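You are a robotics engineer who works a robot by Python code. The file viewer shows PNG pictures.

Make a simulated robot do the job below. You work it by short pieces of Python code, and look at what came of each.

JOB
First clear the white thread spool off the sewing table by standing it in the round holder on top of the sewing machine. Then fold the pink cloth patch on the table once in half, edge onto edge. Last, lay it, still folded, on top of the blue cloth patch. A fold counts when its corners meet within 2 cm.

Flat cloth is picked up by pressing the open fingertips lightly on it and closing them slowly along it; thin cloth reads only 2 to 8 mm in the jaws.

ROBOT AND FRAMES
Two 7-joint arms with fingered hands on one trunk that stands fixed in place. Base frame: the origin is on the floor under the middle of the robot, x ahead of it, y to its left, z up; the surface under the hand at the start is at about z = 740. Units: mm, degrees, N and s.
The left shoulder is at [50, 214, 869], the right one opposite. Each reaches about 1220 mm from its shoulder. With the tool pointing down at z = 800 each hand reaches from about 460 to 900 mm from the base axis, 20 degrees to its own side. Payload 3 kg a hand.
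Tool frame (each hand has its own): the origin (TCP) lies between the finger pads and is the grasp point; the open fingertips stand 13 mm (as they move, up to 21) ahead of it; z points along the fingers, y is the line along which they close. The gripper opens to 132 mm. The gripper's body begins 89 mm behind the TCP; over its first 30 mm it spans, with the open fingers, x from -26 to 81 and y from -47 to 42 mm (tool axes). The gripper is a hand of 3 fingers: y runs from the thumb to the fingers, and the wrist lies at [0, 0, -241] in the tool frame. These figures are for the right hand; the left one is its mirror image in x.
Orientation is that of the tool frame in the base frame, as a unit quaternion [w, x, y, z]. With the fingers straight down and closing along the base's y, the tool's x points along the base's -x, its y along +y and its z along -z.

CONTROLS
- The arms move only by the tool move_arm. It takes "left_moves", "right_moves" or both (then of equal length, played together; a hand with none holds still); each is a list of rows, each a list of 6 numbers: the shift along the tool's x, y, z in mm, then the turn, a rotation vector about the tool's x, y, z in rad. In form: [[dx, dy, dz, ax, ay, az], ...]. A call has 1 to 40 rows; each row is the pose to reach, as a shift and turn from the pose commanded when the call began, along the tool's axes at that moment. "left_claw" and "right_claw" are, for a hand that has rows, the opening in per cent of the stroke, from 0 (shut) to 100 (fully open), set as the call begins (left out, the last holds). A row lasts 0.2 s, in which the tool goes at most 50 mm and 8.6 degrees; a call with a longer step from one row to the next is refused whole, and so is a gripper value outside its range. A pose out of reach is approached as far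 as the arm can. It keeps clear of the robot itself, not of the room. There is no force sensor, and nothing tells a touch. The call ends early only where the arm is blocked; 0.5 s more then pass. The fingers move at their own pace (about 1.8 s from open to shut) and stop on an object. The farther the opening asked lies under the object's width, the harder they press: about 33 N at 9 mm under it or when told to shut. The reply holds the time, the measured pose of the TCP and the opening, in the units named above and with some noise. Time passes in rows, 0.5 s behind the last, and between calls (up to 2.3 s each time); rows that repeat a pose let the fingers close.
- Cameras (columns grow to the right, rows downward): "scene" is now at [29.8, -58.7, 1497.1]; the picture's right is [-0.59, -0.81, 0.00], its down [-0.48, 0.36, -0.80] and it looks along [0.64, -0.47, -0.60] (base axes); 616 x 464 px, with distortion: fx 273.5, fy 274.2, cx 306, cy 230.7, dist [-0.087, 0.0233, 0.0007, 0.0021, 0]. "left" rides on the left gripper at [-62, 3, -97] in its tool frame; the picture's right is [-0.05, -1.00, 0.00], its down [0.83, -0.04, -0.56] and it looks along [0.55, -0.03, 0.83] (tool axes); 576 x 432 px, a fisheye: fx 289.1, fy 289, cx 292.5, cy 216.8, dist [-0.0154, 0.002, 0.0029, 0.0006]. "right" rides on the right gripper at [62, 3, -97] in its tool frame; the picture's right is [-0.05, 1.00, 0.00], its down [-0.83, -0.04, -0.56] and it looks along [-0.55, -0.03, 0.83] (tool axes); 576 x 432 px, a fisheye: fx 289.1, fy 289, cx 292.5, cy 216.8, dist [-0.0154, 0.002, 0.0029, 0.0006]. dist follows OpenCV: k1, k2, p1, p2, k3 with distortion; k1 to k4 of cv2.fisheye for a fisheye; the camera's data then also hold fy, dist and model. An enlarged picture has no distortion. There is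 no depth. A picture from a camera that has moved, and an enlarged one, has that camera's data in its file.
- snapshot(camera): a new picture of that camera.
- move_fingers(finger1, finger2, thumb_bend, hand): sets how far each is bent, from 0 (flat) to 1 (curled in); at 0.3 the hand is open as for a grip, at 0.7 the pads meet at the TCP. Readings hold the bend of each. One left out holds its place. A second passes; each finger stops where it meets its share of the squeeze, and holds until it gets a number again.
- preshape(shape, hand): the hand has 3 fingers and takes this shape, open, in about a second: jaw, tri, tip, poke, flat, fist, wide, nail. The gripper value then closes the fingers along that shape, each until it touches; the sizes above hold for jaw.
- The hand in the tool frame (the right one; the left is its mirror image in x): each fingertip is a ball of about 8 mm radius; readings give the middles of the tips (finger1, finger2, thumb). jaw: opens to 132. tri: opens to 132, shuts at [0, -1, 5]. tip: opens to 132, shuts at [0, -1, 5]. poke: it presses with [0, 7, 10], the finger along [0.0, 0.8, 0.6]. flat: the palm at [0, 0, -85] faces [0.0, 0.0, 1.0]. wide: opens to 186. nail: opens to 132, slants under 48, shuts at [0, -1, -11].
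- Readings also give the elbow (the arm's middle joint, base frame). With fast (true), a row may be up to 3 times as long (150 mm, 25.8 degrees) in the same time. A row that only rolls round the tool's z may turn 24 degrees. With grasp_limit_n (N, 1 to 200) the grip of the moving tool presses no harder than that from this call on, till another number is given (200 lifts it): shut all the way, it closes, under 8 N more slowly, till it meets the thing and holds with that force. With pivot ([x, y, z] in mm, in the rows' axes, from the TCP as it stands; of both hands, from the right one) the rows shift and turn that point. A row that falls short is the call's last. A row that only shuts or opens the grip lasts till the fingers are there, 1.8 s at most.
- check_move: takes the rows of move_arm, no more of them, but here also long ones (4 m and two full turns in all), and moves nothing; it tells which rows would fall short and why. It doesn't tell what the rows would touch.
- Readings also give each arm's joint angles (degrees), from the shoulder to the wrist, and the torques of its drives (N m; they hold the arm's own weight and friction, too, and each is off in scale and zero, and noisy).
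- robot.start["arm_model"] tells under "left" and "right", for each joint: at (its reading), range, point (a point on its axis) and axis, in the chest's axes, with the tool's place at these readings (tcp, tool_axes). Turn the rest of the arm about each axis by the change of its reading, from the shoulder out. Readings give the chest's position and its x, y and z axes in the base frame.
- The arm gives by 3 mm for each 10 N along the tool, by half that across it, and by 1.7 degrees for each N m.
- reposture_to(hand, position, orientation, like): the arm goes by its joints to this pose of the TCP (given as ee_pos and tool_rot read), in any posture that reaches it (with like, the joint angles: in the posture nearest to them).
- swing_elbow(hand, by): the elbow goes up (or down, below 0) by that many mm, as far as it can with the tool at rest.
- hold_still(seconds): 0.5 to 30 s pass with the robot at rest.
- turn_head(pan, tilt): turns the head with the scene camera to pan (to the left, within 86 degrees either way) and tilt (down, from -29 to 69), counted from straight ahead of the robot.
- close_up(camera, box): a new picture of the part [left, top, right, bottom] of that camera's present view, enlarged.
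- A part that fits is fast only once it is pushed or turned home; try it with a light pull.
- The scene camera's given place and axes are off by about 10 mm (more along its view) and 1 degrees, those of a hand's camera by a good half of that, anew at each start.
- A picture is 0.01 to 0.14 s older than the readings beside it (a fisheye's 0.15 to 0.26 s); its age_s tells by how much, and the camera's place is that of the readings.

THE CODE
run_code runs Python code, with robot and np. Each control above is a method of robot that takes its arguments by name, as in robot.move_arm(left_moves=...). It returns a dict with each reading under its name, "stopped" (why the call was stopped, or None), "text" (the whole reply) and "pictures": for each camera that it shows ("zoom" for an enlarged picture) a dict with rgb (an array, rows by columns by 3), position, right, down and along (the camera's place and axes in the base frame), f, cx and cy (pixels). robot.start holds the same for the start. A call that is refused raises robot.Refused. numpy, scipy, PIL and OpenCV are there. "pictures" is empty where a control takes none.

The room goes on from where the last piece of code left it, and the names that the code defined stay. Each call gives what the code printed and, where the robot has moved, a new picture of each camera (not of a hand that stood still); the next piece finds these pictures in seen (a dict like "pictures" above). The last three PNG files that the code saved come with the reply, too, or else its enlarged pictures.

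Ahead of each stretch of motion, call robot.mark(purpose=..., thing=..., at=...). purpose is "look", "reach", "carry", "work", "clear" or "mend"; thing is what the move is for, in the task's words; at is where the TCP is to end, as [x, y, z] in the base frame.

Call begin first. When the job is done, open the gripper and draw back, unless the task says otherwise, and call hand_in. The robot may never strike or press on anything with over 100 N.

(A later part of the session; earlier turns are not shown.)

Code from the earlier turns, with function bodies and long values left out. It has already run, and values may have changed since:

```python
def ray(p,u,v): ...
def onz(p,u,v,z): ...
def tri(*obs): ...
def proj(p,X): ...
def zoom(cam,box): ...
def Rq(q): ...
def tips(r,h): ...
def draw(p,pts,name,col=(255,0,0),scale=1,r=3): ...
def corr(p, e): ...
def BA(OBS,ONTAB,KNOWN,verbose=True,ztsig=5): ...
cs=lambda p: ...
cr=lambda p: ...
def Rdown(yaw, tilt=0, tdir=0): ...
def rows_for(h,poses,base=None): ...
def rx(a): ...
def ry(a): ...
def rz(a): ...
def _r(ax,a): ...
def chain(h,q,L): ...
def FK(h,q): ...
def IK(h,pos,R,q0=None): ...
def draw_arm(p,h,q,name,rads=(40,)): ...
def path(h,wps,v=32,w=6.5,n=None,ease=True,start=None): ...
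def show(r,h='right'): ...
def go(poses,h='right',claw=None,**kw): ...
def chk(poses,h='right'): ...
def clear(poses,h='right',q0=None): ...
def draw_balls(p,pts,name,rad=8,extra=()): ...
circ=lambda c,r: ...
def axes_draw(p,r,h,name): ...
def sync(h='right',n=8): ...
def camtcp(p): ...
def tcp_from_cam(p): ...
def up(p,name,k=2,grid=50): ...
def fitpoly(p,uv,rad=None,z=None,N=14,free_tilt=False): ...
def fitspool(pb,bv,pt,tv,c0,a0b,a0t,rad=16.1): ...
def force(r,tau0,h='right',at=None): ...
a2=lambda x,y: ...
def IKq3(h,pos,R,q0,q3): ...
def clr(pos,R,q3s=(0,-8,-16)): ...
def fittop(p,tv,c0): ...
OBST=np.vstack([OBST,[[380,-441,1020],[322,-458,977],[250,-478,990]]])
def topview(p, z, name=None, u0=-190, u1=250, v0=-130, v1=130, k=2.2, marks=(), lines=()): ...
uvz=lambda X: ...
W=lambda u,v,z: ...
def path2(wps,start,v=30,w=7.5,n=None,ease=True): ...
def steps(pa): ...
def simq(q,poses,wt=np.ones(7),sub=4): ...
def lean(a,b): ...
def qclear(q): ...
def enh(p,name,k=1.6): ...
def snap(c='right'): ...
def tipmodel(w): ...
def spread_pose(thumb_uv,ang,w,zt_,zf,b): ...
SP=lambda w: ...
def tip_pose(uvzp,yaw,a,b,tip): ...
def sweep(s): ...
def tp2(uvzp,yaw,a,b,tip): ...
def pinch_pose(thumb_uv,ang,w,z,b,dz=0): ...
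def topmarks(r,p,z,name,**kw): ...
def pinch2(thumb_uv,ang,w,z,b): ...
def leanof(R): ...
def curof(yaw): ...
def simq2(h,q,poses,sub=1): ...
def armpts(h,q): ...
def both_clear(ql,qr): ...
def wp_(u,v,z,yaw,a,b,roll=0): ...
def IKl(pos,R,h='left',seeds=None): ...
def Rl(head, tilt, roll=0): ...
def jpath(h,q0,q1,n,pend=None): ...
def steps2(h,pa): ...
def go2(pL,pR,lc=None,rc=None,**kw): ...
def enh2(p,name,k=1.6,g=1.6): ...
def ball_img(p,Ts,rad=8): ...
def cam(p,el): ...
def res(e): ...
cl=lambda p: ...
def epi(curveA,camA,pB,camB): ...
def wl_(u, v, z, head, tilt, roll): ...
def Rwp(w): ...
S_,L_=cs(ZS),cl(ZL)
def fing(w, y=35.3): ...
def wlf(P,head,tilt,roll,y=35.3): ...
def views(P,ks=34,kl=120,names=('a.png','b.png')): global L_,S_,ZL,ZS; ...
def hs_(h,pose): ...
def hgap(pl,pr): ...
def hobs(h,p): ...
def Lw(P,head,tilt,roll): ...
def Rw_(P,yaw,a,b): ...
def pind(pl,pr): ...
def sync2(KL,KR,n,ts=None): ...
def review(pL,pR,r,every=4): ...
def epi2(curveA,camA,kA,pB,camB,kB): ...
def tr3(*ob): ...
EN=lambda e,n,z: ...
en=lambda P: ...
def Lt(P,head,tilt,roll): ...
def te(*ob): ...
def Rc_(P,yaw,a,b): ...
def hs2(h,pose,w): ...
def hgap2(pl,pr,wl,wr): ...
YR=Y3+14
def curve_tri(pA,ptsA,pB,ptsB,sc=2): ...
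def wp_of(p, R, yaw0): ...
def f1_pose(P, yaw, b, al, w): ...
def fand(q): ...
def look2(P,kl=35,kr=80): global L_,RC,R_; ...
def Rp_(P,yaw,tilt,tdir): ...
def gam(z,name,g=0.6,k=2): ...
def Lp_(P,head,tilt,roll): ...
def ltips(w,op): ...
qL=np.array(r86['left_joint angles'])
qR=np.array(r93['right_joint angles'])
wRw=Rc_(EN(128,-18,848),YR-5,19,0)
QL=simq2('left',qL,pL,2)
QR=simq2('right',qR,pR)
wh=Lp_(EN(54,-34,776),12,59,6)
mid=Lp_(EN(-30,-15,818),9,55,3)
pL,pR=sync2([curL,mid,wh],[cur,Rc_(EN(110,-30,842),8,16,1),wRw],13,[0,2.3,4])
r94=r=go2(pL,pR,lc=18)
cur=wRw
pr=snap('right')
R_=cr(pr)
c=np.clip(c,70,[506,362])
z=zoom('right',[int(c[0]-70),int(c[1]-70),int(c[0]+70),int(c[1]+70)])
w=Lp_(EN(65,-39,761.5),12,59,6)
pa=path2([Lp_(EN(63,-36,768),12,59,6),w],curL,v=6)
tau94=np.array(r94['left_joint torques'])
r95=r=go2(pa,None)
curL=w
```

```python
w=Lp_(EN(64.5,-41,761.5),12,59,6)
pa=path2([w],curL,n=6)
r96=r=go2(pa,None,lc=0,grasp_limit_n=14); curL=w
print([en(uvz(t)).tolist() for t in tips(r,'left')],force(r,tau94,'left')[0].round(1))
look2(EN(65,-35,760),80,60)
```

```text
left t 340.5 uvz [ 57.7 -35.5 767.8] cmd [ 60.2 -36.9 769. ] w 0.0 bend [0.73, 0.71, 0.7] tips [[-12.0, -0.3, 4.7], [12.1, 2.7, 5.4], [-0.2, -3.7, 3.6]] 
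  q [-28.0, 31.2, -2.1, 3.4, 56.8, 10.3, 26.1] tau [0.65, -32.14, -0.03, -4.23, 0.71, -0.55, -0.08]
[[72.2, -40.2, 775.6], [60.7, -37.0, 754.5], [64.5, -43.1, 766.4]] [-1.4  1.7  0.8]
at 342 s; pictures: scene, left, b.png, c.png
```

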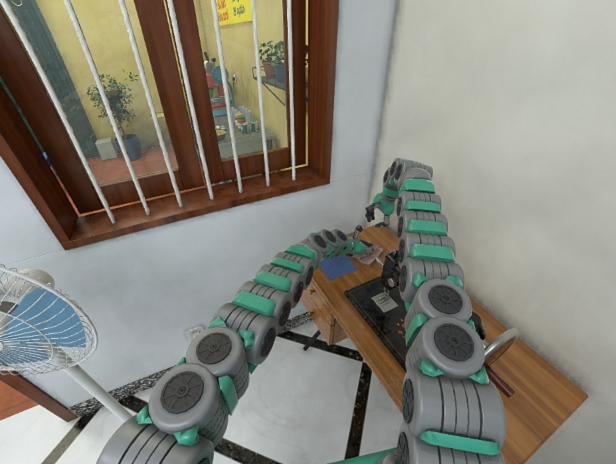

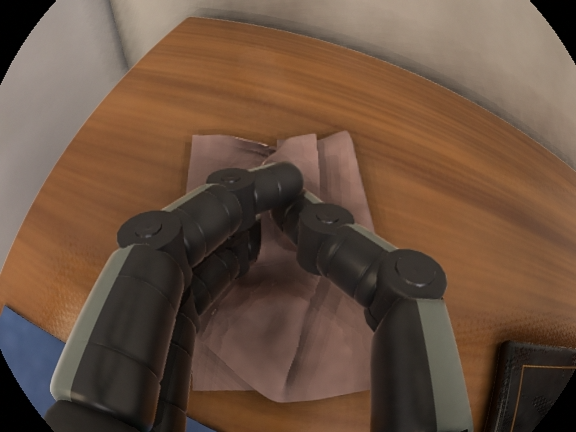

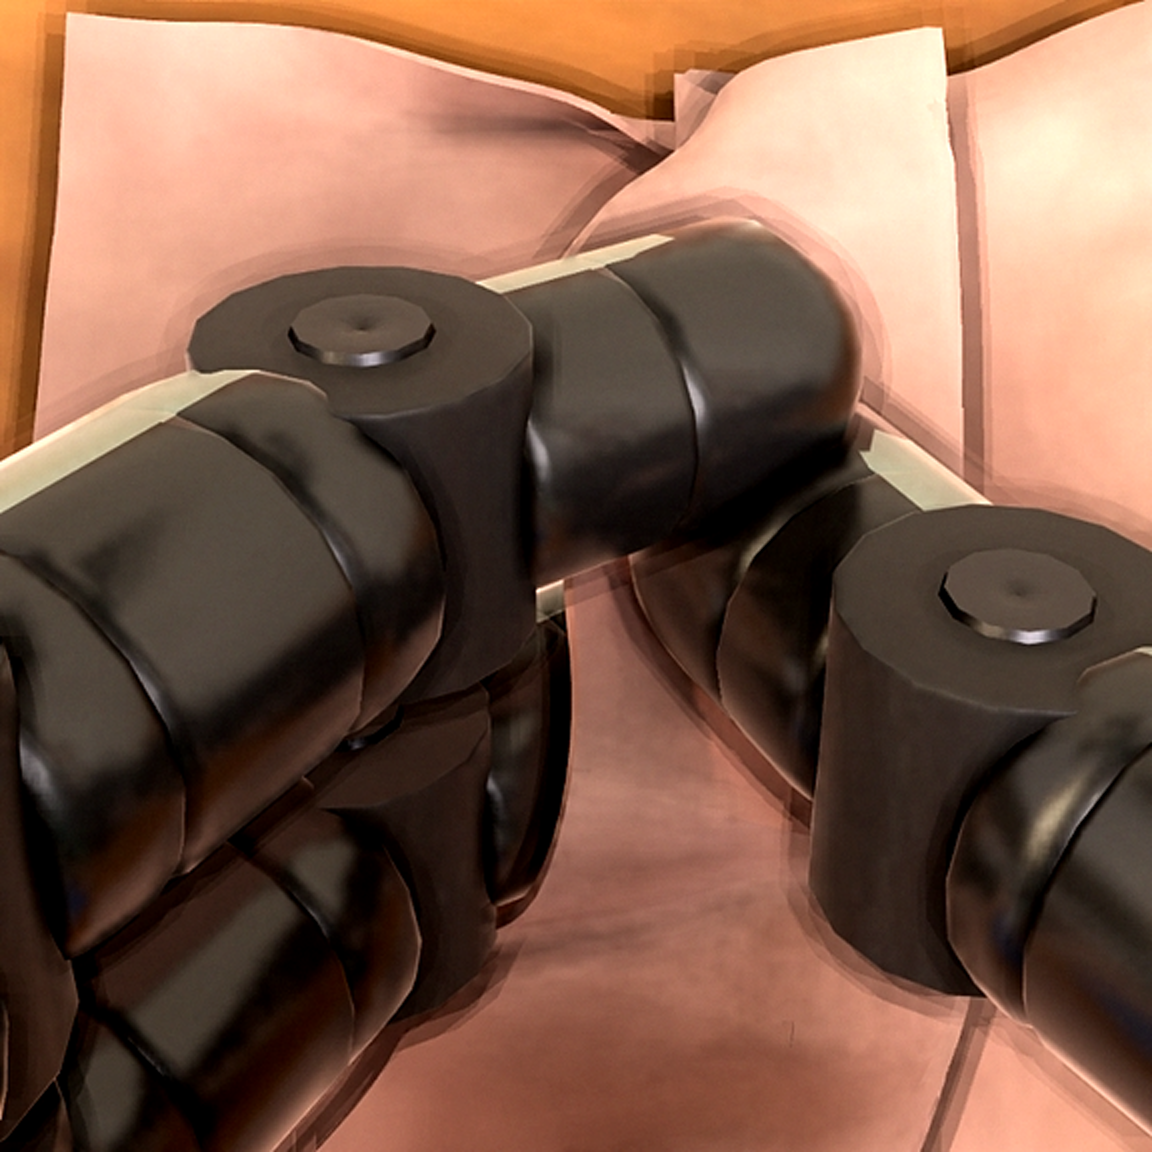

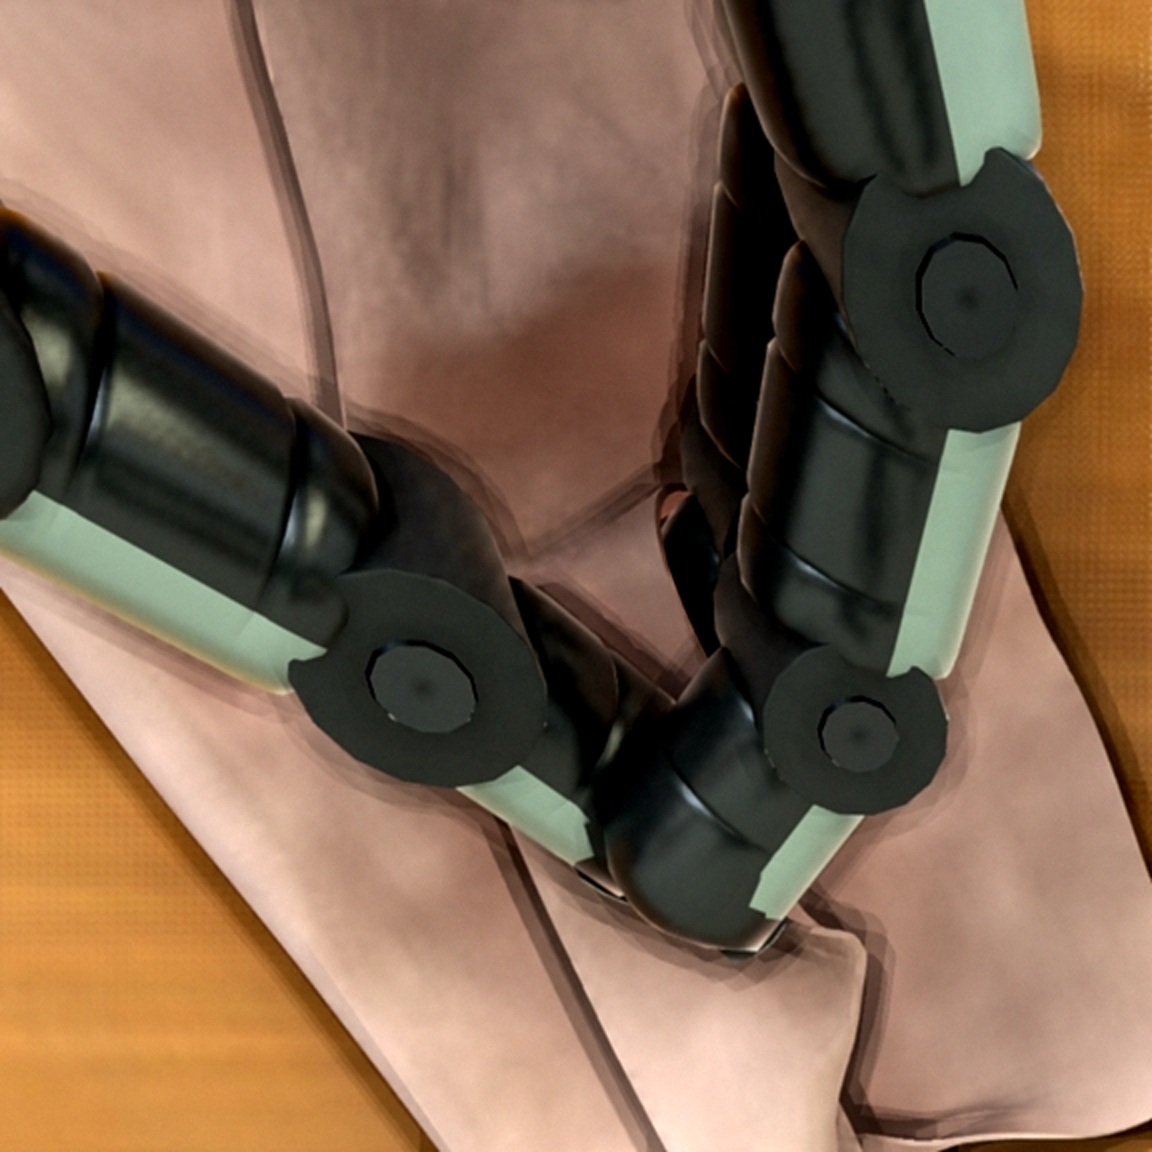

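```python
w=Lp_(EN(56,-31,804),12,73,-15)
pa=path2([Lp_(EN(62,-38,778),12,63,2),w],curL,v=10,w=4)
print(len(pa),[hgap2(a,(cur[0],Rwp(cur)),0,21)[0] for a in pa]); Q=simq2('left',np.array(r['left_joint angles']),pa,2); print(both_clear(Q[-1],np.array(r94['right_joint angles'])))
print(robot.check_move(left_moves=rows_for('left',pa))['text'].split('\n')[0])
r97=r=go2(pa,None); curL=w
print([en(uvz(t)).tolist() for t in tips(r,'left')])
views(EN(80,-25,780),12,110); pr=snap('right'); R_=cr(pr); c=proj(R_,W(*EN(85,-25,785)))[0]; c=np.clip(c,60,[516,372]); z=zoom('right',[int(c[0]-60),int(c[1]-60),int(c[0]+60),int(c[1]+60)]); enh2(z,'c.png',2,1.8); RC=cr(z)
```

```text
9 [43, 41, 40, 42, 44, 43, 43, 43, 43]
L [2, 35, -21, 0, 60, 7, 0] mach 152 spool 438 umax -123 vmax -70 zmin 864 | R [21, 28, 0, -1, 11, 28, -44] mach 143 spool 126 umax 110 vmax -49 zmin 1027 | LR 285
every row is in reach
left t 344.8 uvz [ 45.  -32.9 809.9] cmd [ 46.8 -34.1 810.6] w 0.0 bend [0.73, 0.71, 0.7] tips [[-12.0, -0.3, 4.7], [12.1, 2.7, 5.4], [-0.2, -3.7, 3.6]] 
  q [2.3, 35.1, -21.3, -0.1, 59.2, 7.2, -0.1] tau [0.86, -25.5, -2.99, -3.87, 0.42, -0.48, -0.12]
[[58.6, -36.2, 819.5], [54.8, -25.9, 797.8], [54.0, -35.3, 808.1]]
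at 346 s; pictures: scene, left, a.png, b.png, c.png
```

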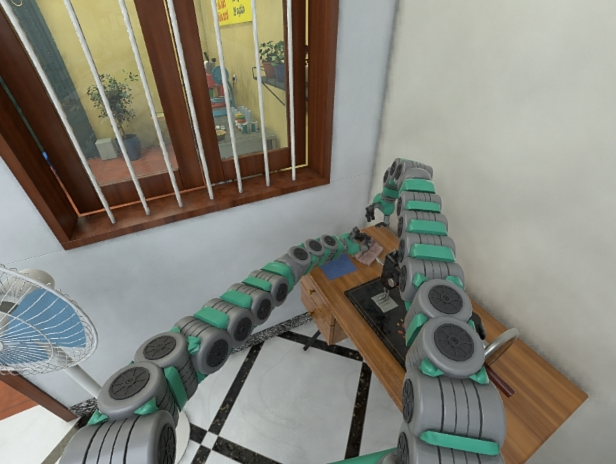

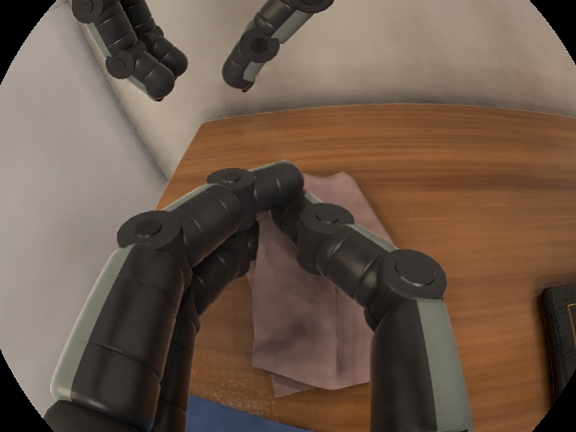

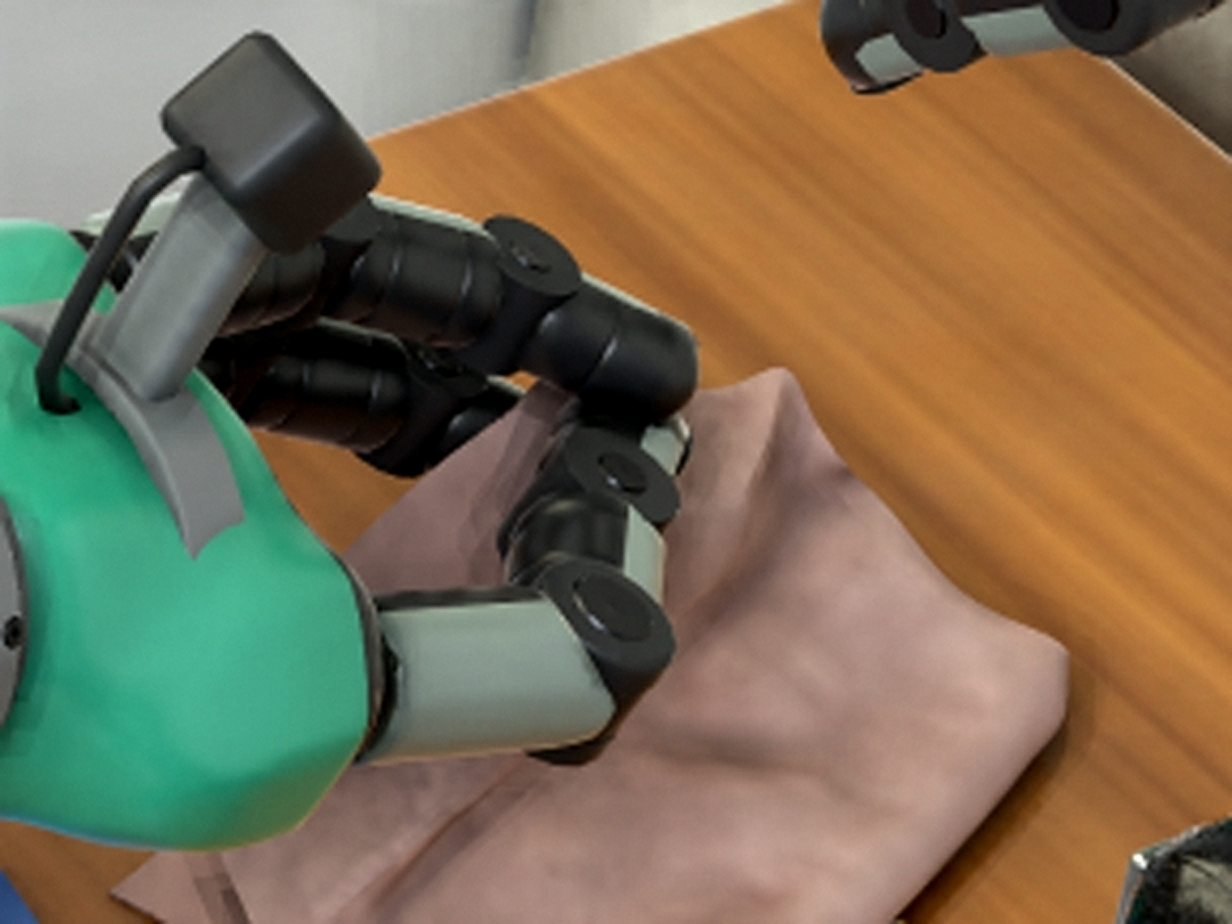

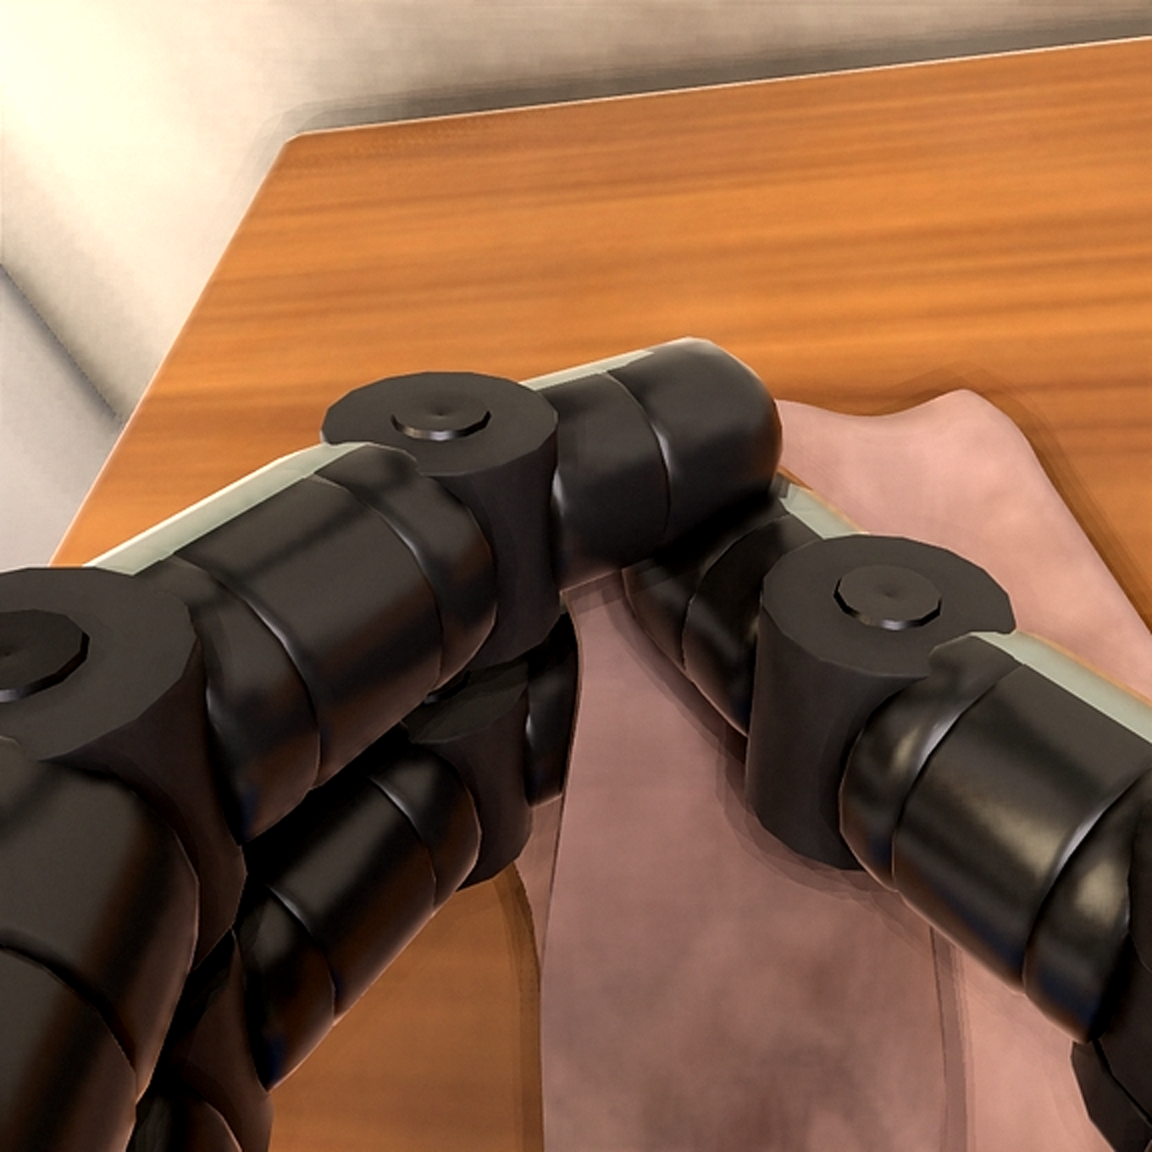

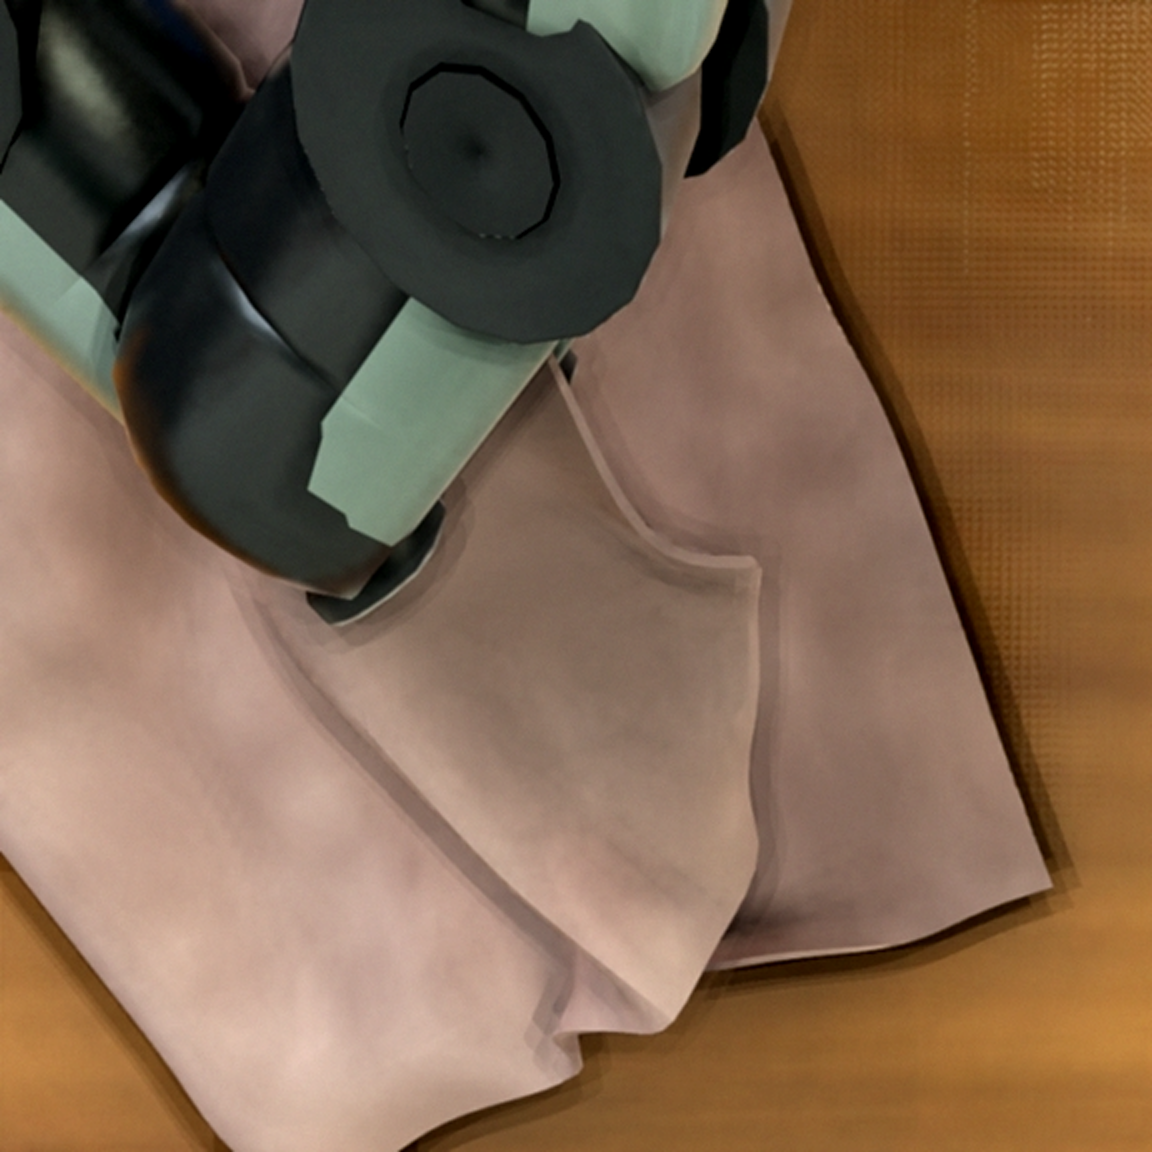

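```python
qL=np.array(r['left_joint angles']); qR=np.array(r94['right_joint angles'])
for P,head,tilt,roll in ((EN(56,-48,808),12,70,-50),(EN(56,-52,808),10,68,-60),(EN(56,-55,808),10,70,-75)):
    w=Lp_(P,head,tilt,roll); pa=path2([w],curL,v=10,w=7)
    Q=simq2('left',qL,pa,2); A,ra=hs2('left',(w[0],Rwp(w)),0)
    print(roll,ltips(w,0),'low',np.round(A[:,2]-ra)[8:12],'cam',uvz(A[15]).round(),'obst',int(hobs('left',(w[0],Rwp(w)))[0]),both_clear(Q[-1],qR))
    print(robot.check_move(left_moves=rows_for('left',pa))['text'].split('\n')[0])
```

```text
-50 [[56.5, -62.6, 817.7], [57.9, -42.1, 806.5], [54.5, -54.3, 809.7]] low [795. 779. 767. 788.] cam [ -17. -114.  887.] obst 71 L [3, 35, -23, -1, 44, 7, -20] mach 130 spool 415 umax -112 vmax -88 zmin 874 | R [21, 28, 0, -1, 11, 28, -44] mach 143 spool 126 umax 110 vmax -49 zmin 1027 | LR 272
every row is in reach
-60 [[55.0, -68.0, 815.2], [58.5, -46.2, 807.5], [53.8, -58.3, 808.6]] low [793. 776. 763. 786.] cam [ -17. -122.  881.] obst 64 L [1, 35, -22, -2, 39, 9, -26] mach 131 spool 416 umax -110 vmax -85 zmin 880 | R [21, 28, 0, -1, 11, 28, -44] mach 143 spool 126 umax 110 vmax -49 zmin 1027 | LR 267
every row is in reach
-75 [[52.9, -71.9, 811.2], [59.0, -49.5, 809.0], [53.3, -61.1, 806.9]] low [791. 770. 754. 777.] cam [ -22. -133.  863.] obst 56 L [3, 38, -23, -4, 32, 10, -38] mach 129 spool 417 umax -112 vmax -89 zmin 872 | R [21, 28, 0, -1, 11, 28, -44] mach 143 spool 126 umax 110 vmax -49 zmin 1027 | LR 273
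every row is in reach
at 346 s; pictures: scene
```

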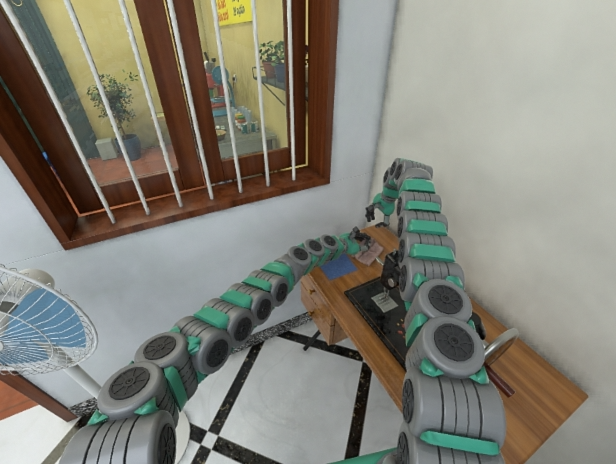

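```python
w=Lp_(EN(56,-50,808),10,68,-60); pa=path2([w],curL,v=10,w=7)
print(len(pa),[hgap2(a,(cur[0],Rwp(cur)),0,21)[0] for a in pa])
r98=r=go2(pa,None); curL=w
print([en(uvz(t)).tolist() for t in tips(r,'left')])
views(EN(80,-35,780),12,110); pr=snap('right'); R_=cr(pr); c=proj(R_,W(*EN(80,-35,785)))[0]; c=np.clip(c,60,[516,372]); z=zoom('right',[int(c[0]-60),int(c[1]-60),int(c[0]+60),int(c[1]+60)]); enh2(z,'c.png',2,1.8); RC=cr(z)
```

```text
9 [42, 41, 40, 39, 38, 38, 36, 35, 35]
left t 347.8 uvz [ 52.  -53.8 809.9] cmd [ 54.7 -54.4 811.7] w 0.0 bend [0.73, 0.71, 0.7] tips [[-12.0, -0.3, 4.7], [12.1, 2.7, 5.4], [-0.2, -3.7, 3.6]] 
  q [0.9, 34.4, -21.2, -0.4, 46.3, 8.6, -31.3] tau [0.73, -27.8, -1.91, -3.03, 0.7, -1.06, 0.17]
[[52.5, -64.9, 813.4], [55.7, -42.5, 804.4], [50.6, -55.5, 805.7]]
at 348 s; pictures: scene, left, a.png, b.png, c.png
```

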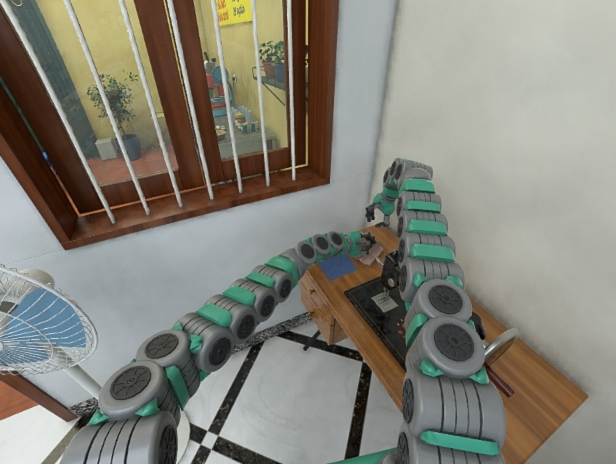

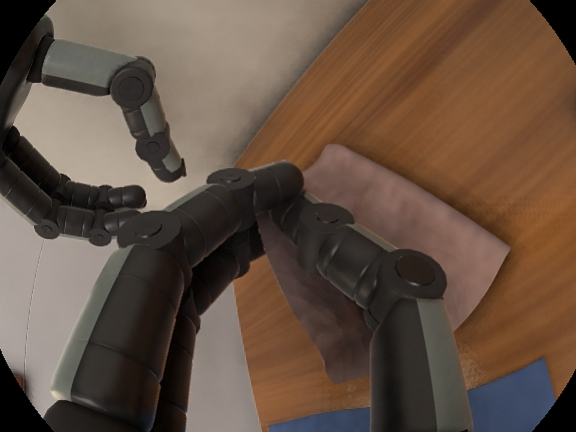

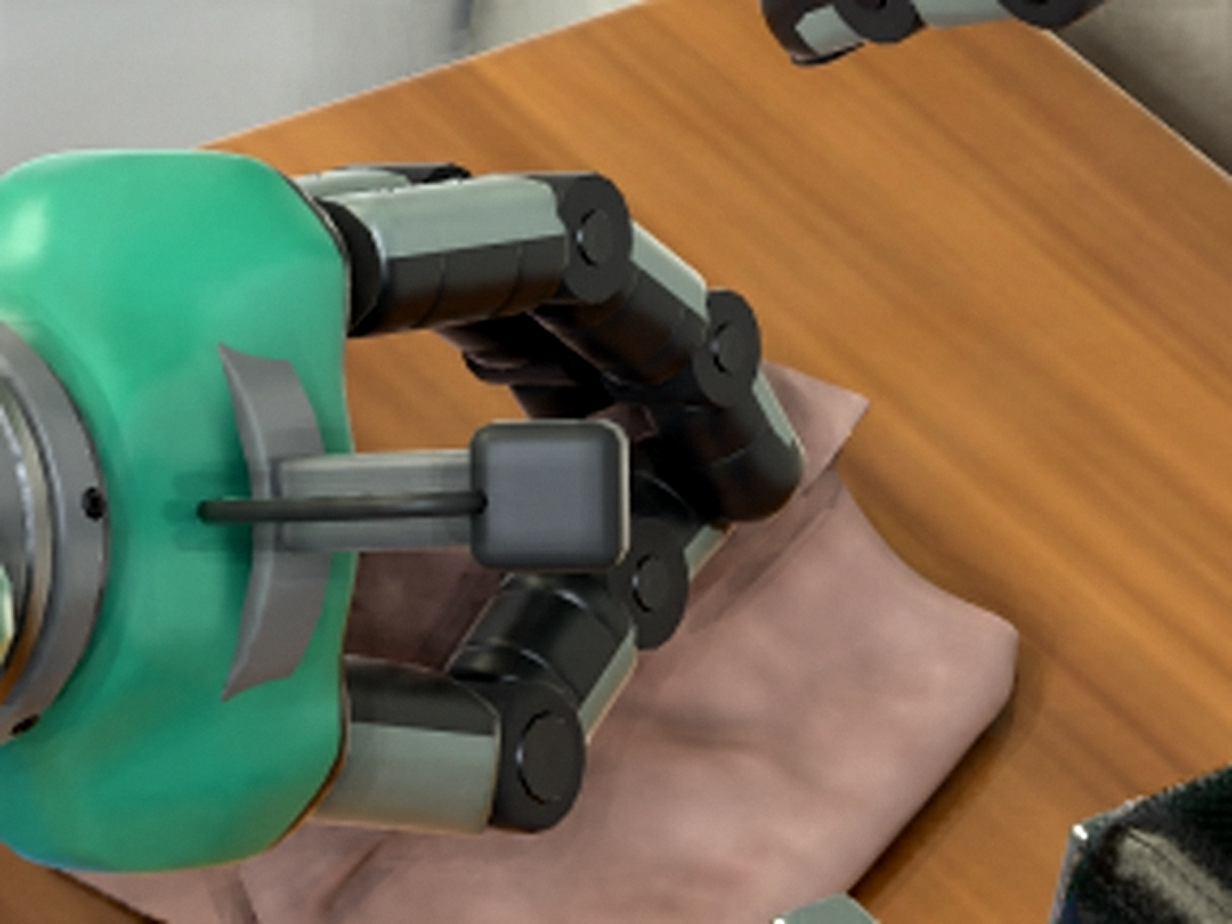

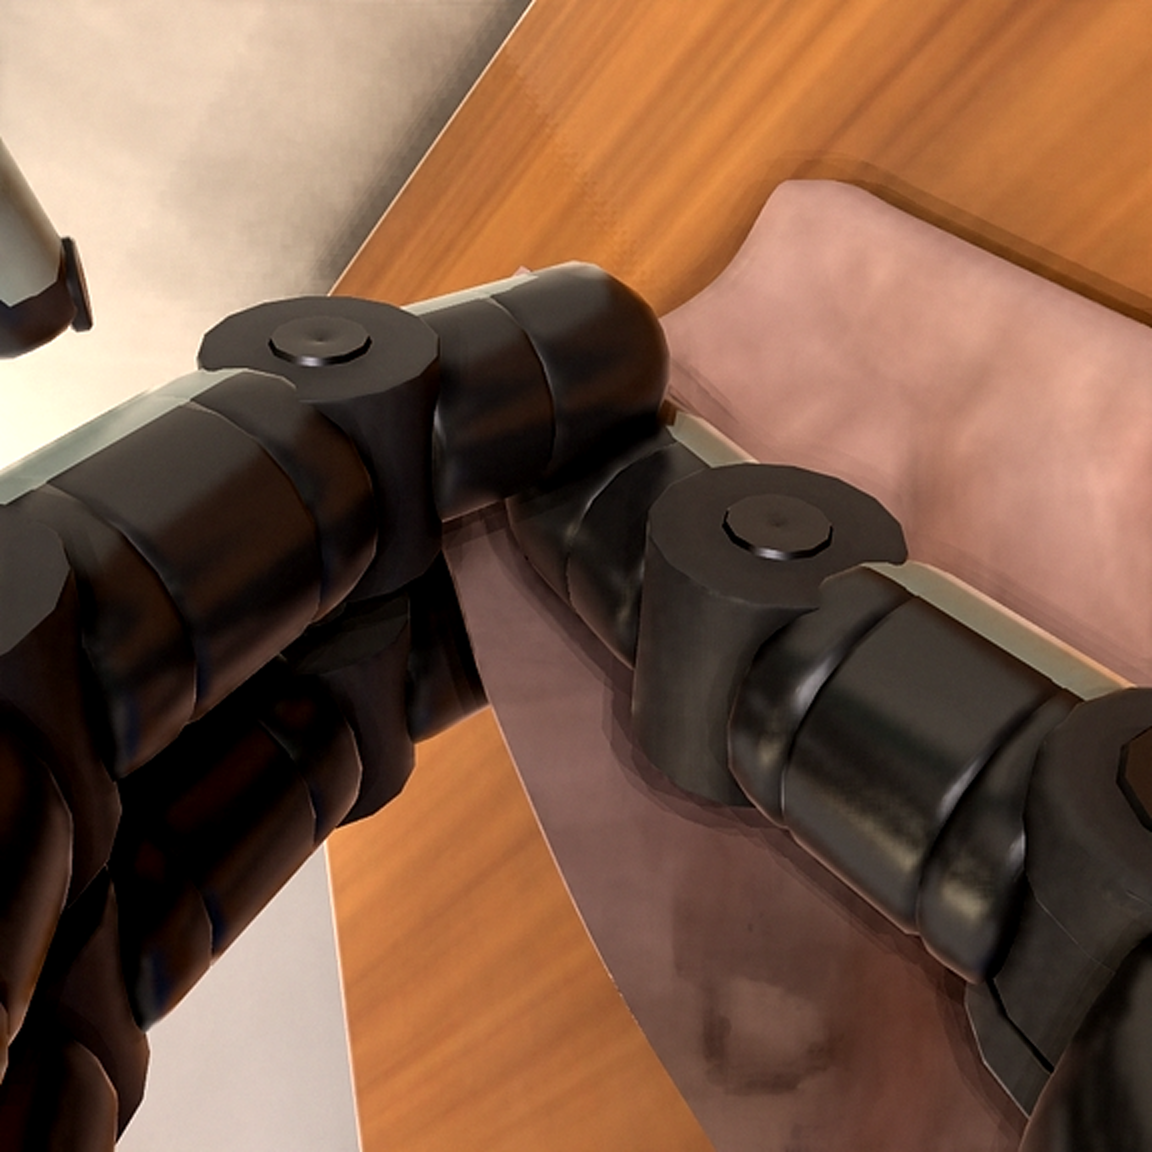

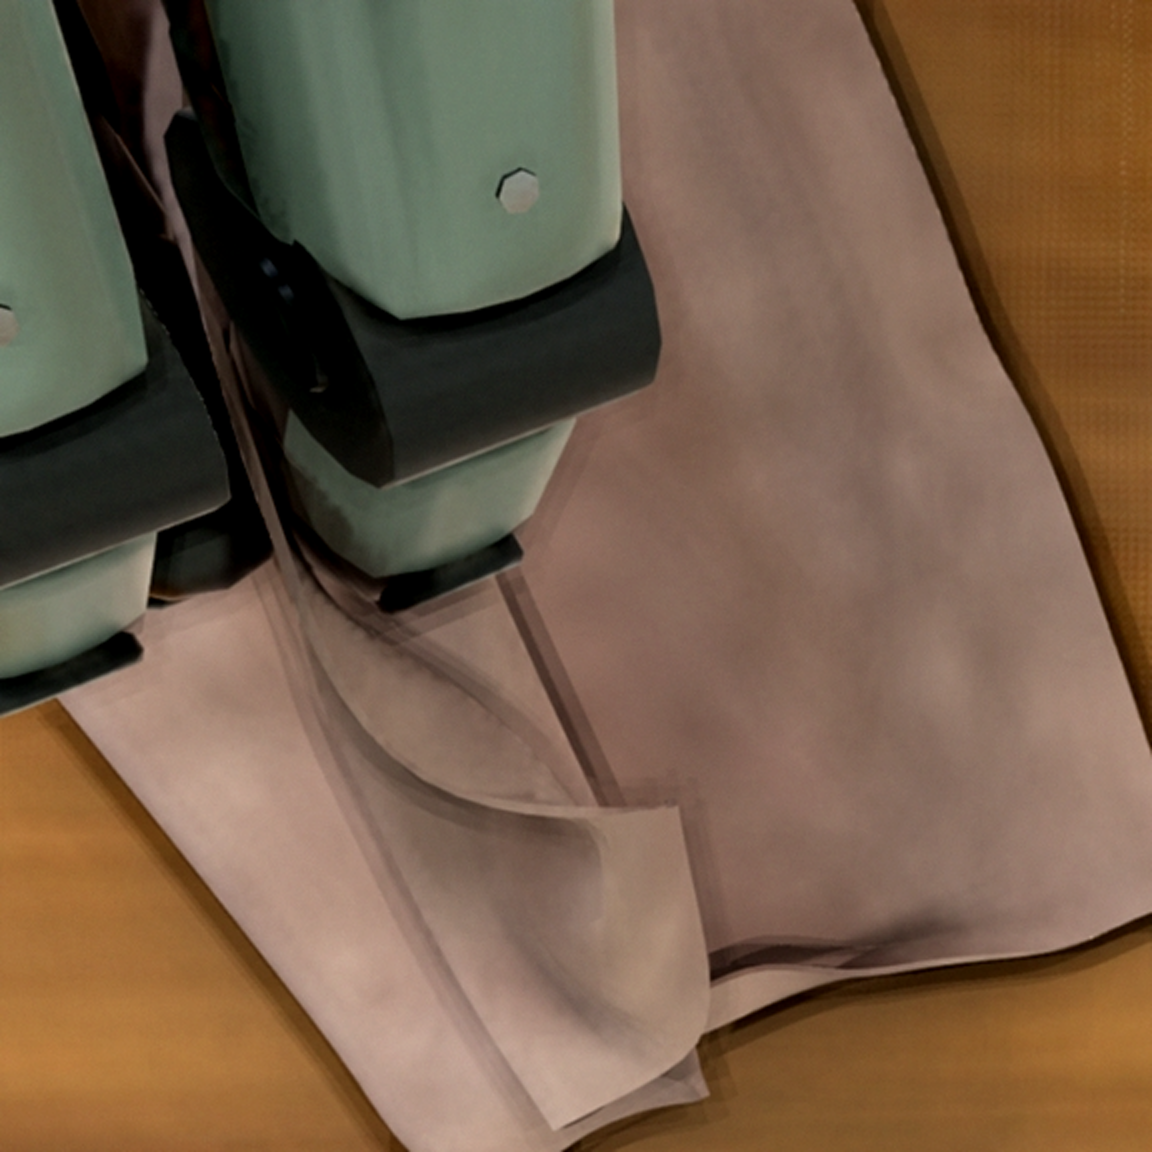

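```python
p=proj(R_,onz(RC,320,440,775))[0]; print(p)
z=zoom('right',[int(p[0]-30),int(p[1]-30),int(p[0]+30),int(p[1]+30)]); enh2(z,'c.png',2,2.6); RE=cr(z)
print('rear tip',te((RC,277,564),(S_,434,201),(L_,261,134)))
for z_ in (755,765,775,785,795): print(en(uvz(onz(RC,339,402,z_))),en(uvz(onz(RC,354,510,z_))),proj(S_,onz(RC,339,402,z_))*2)
print('p1',en(uvz(onz(R_,*proj(R_,W(*EN(124,0,741)))[0],741))))
```

```text
[174.1 119.1]
rear tip (array([102.8, -60.9, 791.3]), [0.7, 0.9, 0.2])
[ 92. -44. 755.] [110.8 -52.5 755. ] [[695.4 583.9]]
[ 90.2 -42.7 765. ] [108.  -50.7 765. ] [[690.9 533.8]]
[ 88.4 -41.3 775. ] [105.2 -48.9 775. ] [[686.3 483.2]]
[ 86.5 -40.  785. ] [102.4 -47.1 785. ] [[681.7 431.9]]
[ 84.7 -38.6 795. ] [ 99.6 -45.3 795. ] [[677.  380.1]]
p1 [124.  -0. 741.]
at 348 s; pictures: c.png
```

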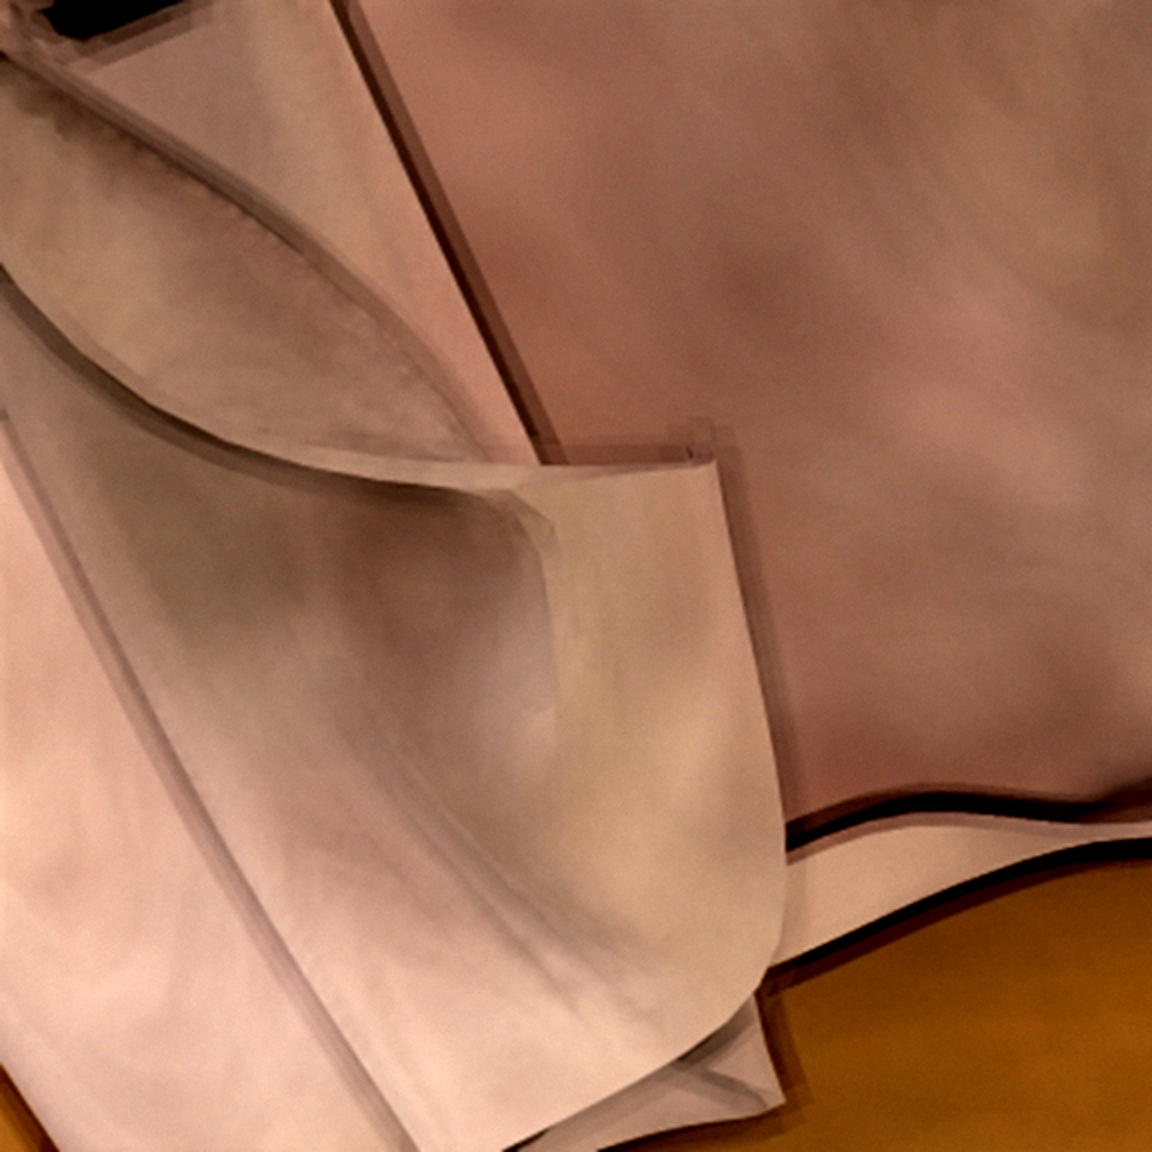

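```python
qL=np.array(r['left_joint angles'])
print([uvz(o).round().tolist() for o in OBST[np.argsort(np.linalg.norm(OBST-W(0,-160,870),axis=1))[:12]]])
for P,head,tilt,roll in ((EN(58,-85,803),10,68,-60),(EN(58,-90,803),6,68,-65),(EN(62,-95,800),4,68,-55),(EN(62,-100,790),4,66,-40)):
    w=Lp_(P,head,tilt,roll); pa=path2([w],curL,v=10,w=7)
    Q=simq2('left',qL,pa,2); A,ra=hs2('left',(w[0],Rwp(w)),0)
    print(roll,'low',np.round(A[:,2]-ra)[8:12],'cam',uvz(A[15]).round(),'obst',int(hobs('left',(w[0],Rwp(w)))[0]),both_clear(Q[-1],qR))
    print(robot.check_move(left_moves=rows_for('left',pa))['text'].split('\n')[0])
z=zoom('scene',[365,235,425,295]); enh2(z,'a.png',2,1.3)
```

```text
[[-45.0, -204.0, 890.0], [-55.0, -204.0, 890.0], [-52.0, -237.0, 890.0], [-31.0, -267.0, 870.0], [-31.0, -267.0, 910.0], [-31.0, -267.0, 830.0], [-75.0, -268.0, 870.0], [-75.0, -268.0, 830.0], [-75.0, -268.0, 910.0], [-31.0, -267.0, 950.0], [-31.0, -267.0, 970.0], [-75.0, -268.0, 950.0]]
-60 low [788. 771. 758. 781.] cam [  -1. -151.  876.] obst 47 L [0, 34, -23, 1, 47, 7, -31] mach 99 spool 387 umax -94 vmax -114 zmin 875 | R [21, 28, 0, -1, 11, 28, -44] mach 143 spool 126 umax 110 vmax -49 zmin 1027 | LR 262
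every row is in reach
-65 low [787. 769. 755. 778.] cam [  -5. -153.  872.] obst 44 L [-1, 35, -21, -1, 43, 10, -36] mach 105 spool 398 umax -94 vmax -107 zmin 874 | R [21, 28, 0, -1, 11, 28, -44] mach 143 spool 126 umax 110 vmax -49 zmin 1027 | LR 261
every row is in reach
-55 low [786. 769. 758. 780.] cam [   1. -147.  878.] obst 51 L [-4, 35, -19, -2, 47, 11, -29] mach 107 spool 402 umax -89 vmax -104 zmin 872 | R [21, 28, 0, -1, 11, 28, -44] mach 143 spool 126 umax 110 vmax -49 zmin 1027 | LR 257
every row is in reach
-40 low [779. 766. 760. 781.] cam [  10. -138.  882.] obst 60 L [-8, 34, -17, 0, 54, 10, -19] mach 103 spool 397 umax -84 vmax -107 zmin 869 | R [21, 28, 0, -1, 11, 28, -44] mach 143 spool 126 umax 110 vmax -49 zmin 1027 | LR 256
every row is in reach
at 348 s; pictures: scene, a.png
```

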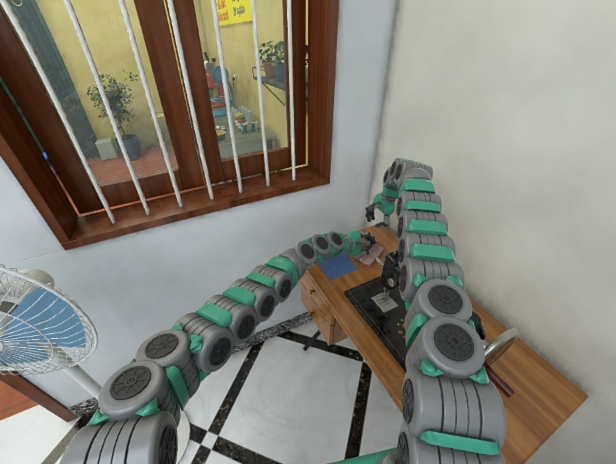

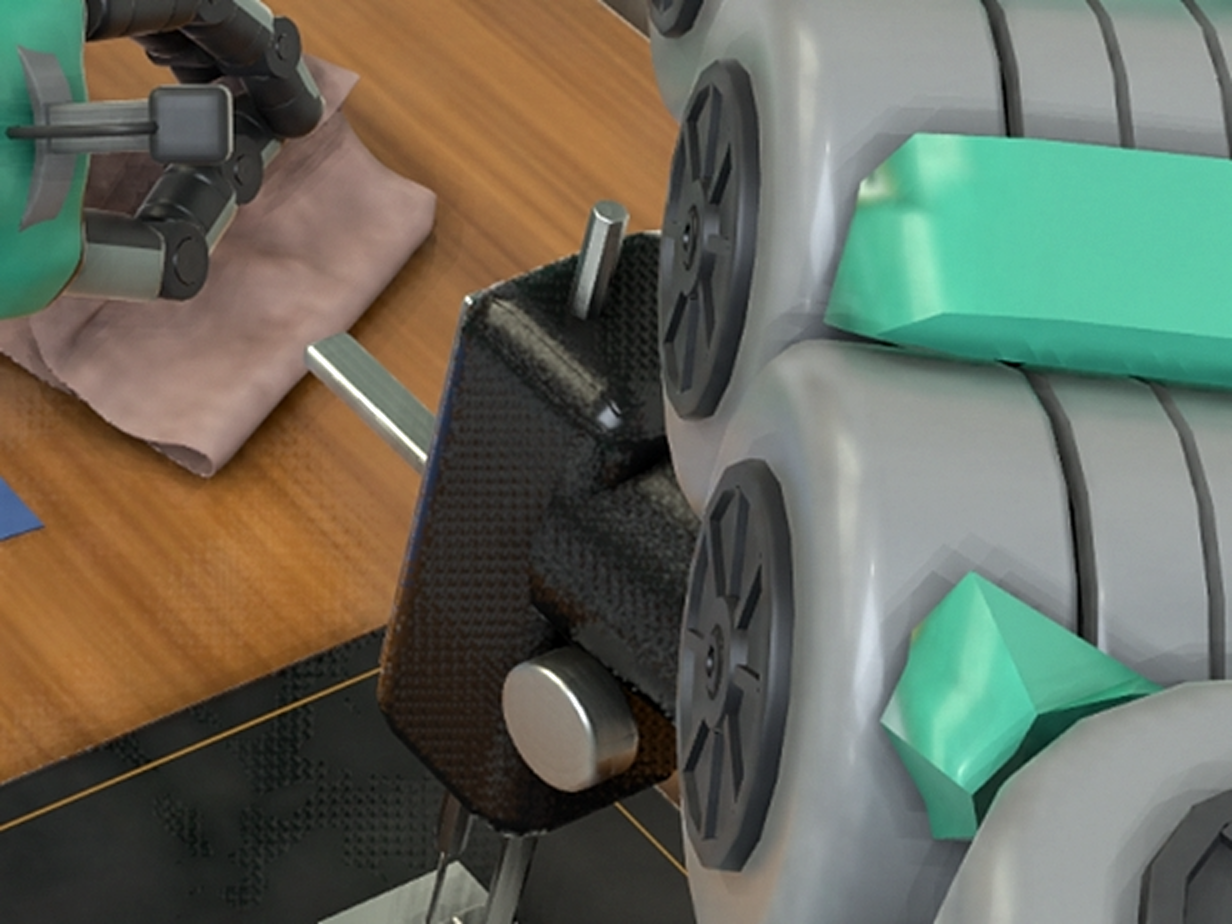

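```python
w=Lp_(EN(62,-92,801),5,68,-58); pa=path2([w],curL,v=9,w=5)
print(len(pa),[hgap2(a,(cur[0],Rwp(cur)),0,21)[0] for a in pa],int(min(hobs('left',a)[0] for a in pa)))
r99=r=go2(pa,None); curL=w
print([en(uvz(t)).tolist() for t in tips(r,'left')])
views(EN(80,-60,780),12,110); pr=snap('right'); R_=cr(pr); c=proj(R_,W(*EN(80,-62,785)))[0]; c=np.clip(c,60,[516,372]); z=zoom('right',[int(c[0]-60),int(c[1]-60),int(c[0]+60),int(c[1]+60)]); enh2(z,'c.png',2,2.0); RC=cr(z)
```

```text
7 [34, 33, 29, 26, 24, 24, 24] 50
left t 349.8 uvz [ 75.3 -86.8 804.2] cmd [ 77.6 -89.5 804.8] w 0.0 bend [0.73, 0.71, 0.7] tips [[-12.0, -0.3, 4.7], [12.1, 2.7, 5.4], [-0.2, -3.7, 3.6]] 
  q [-4.5, 34.0, -18.6, 0.1, 53.8, 9.6, -36.8] tau [-0.13, -24.81, -2.25, -4.65, 0.68, -0.41, 0.06]
[[58.6, -104.7, 808.1], [63.2, -82.9, 798.3], [57.2, -95.5, 800.0]]
at 351 s; pictures: scene, left, a.png, b.png, c.png
```

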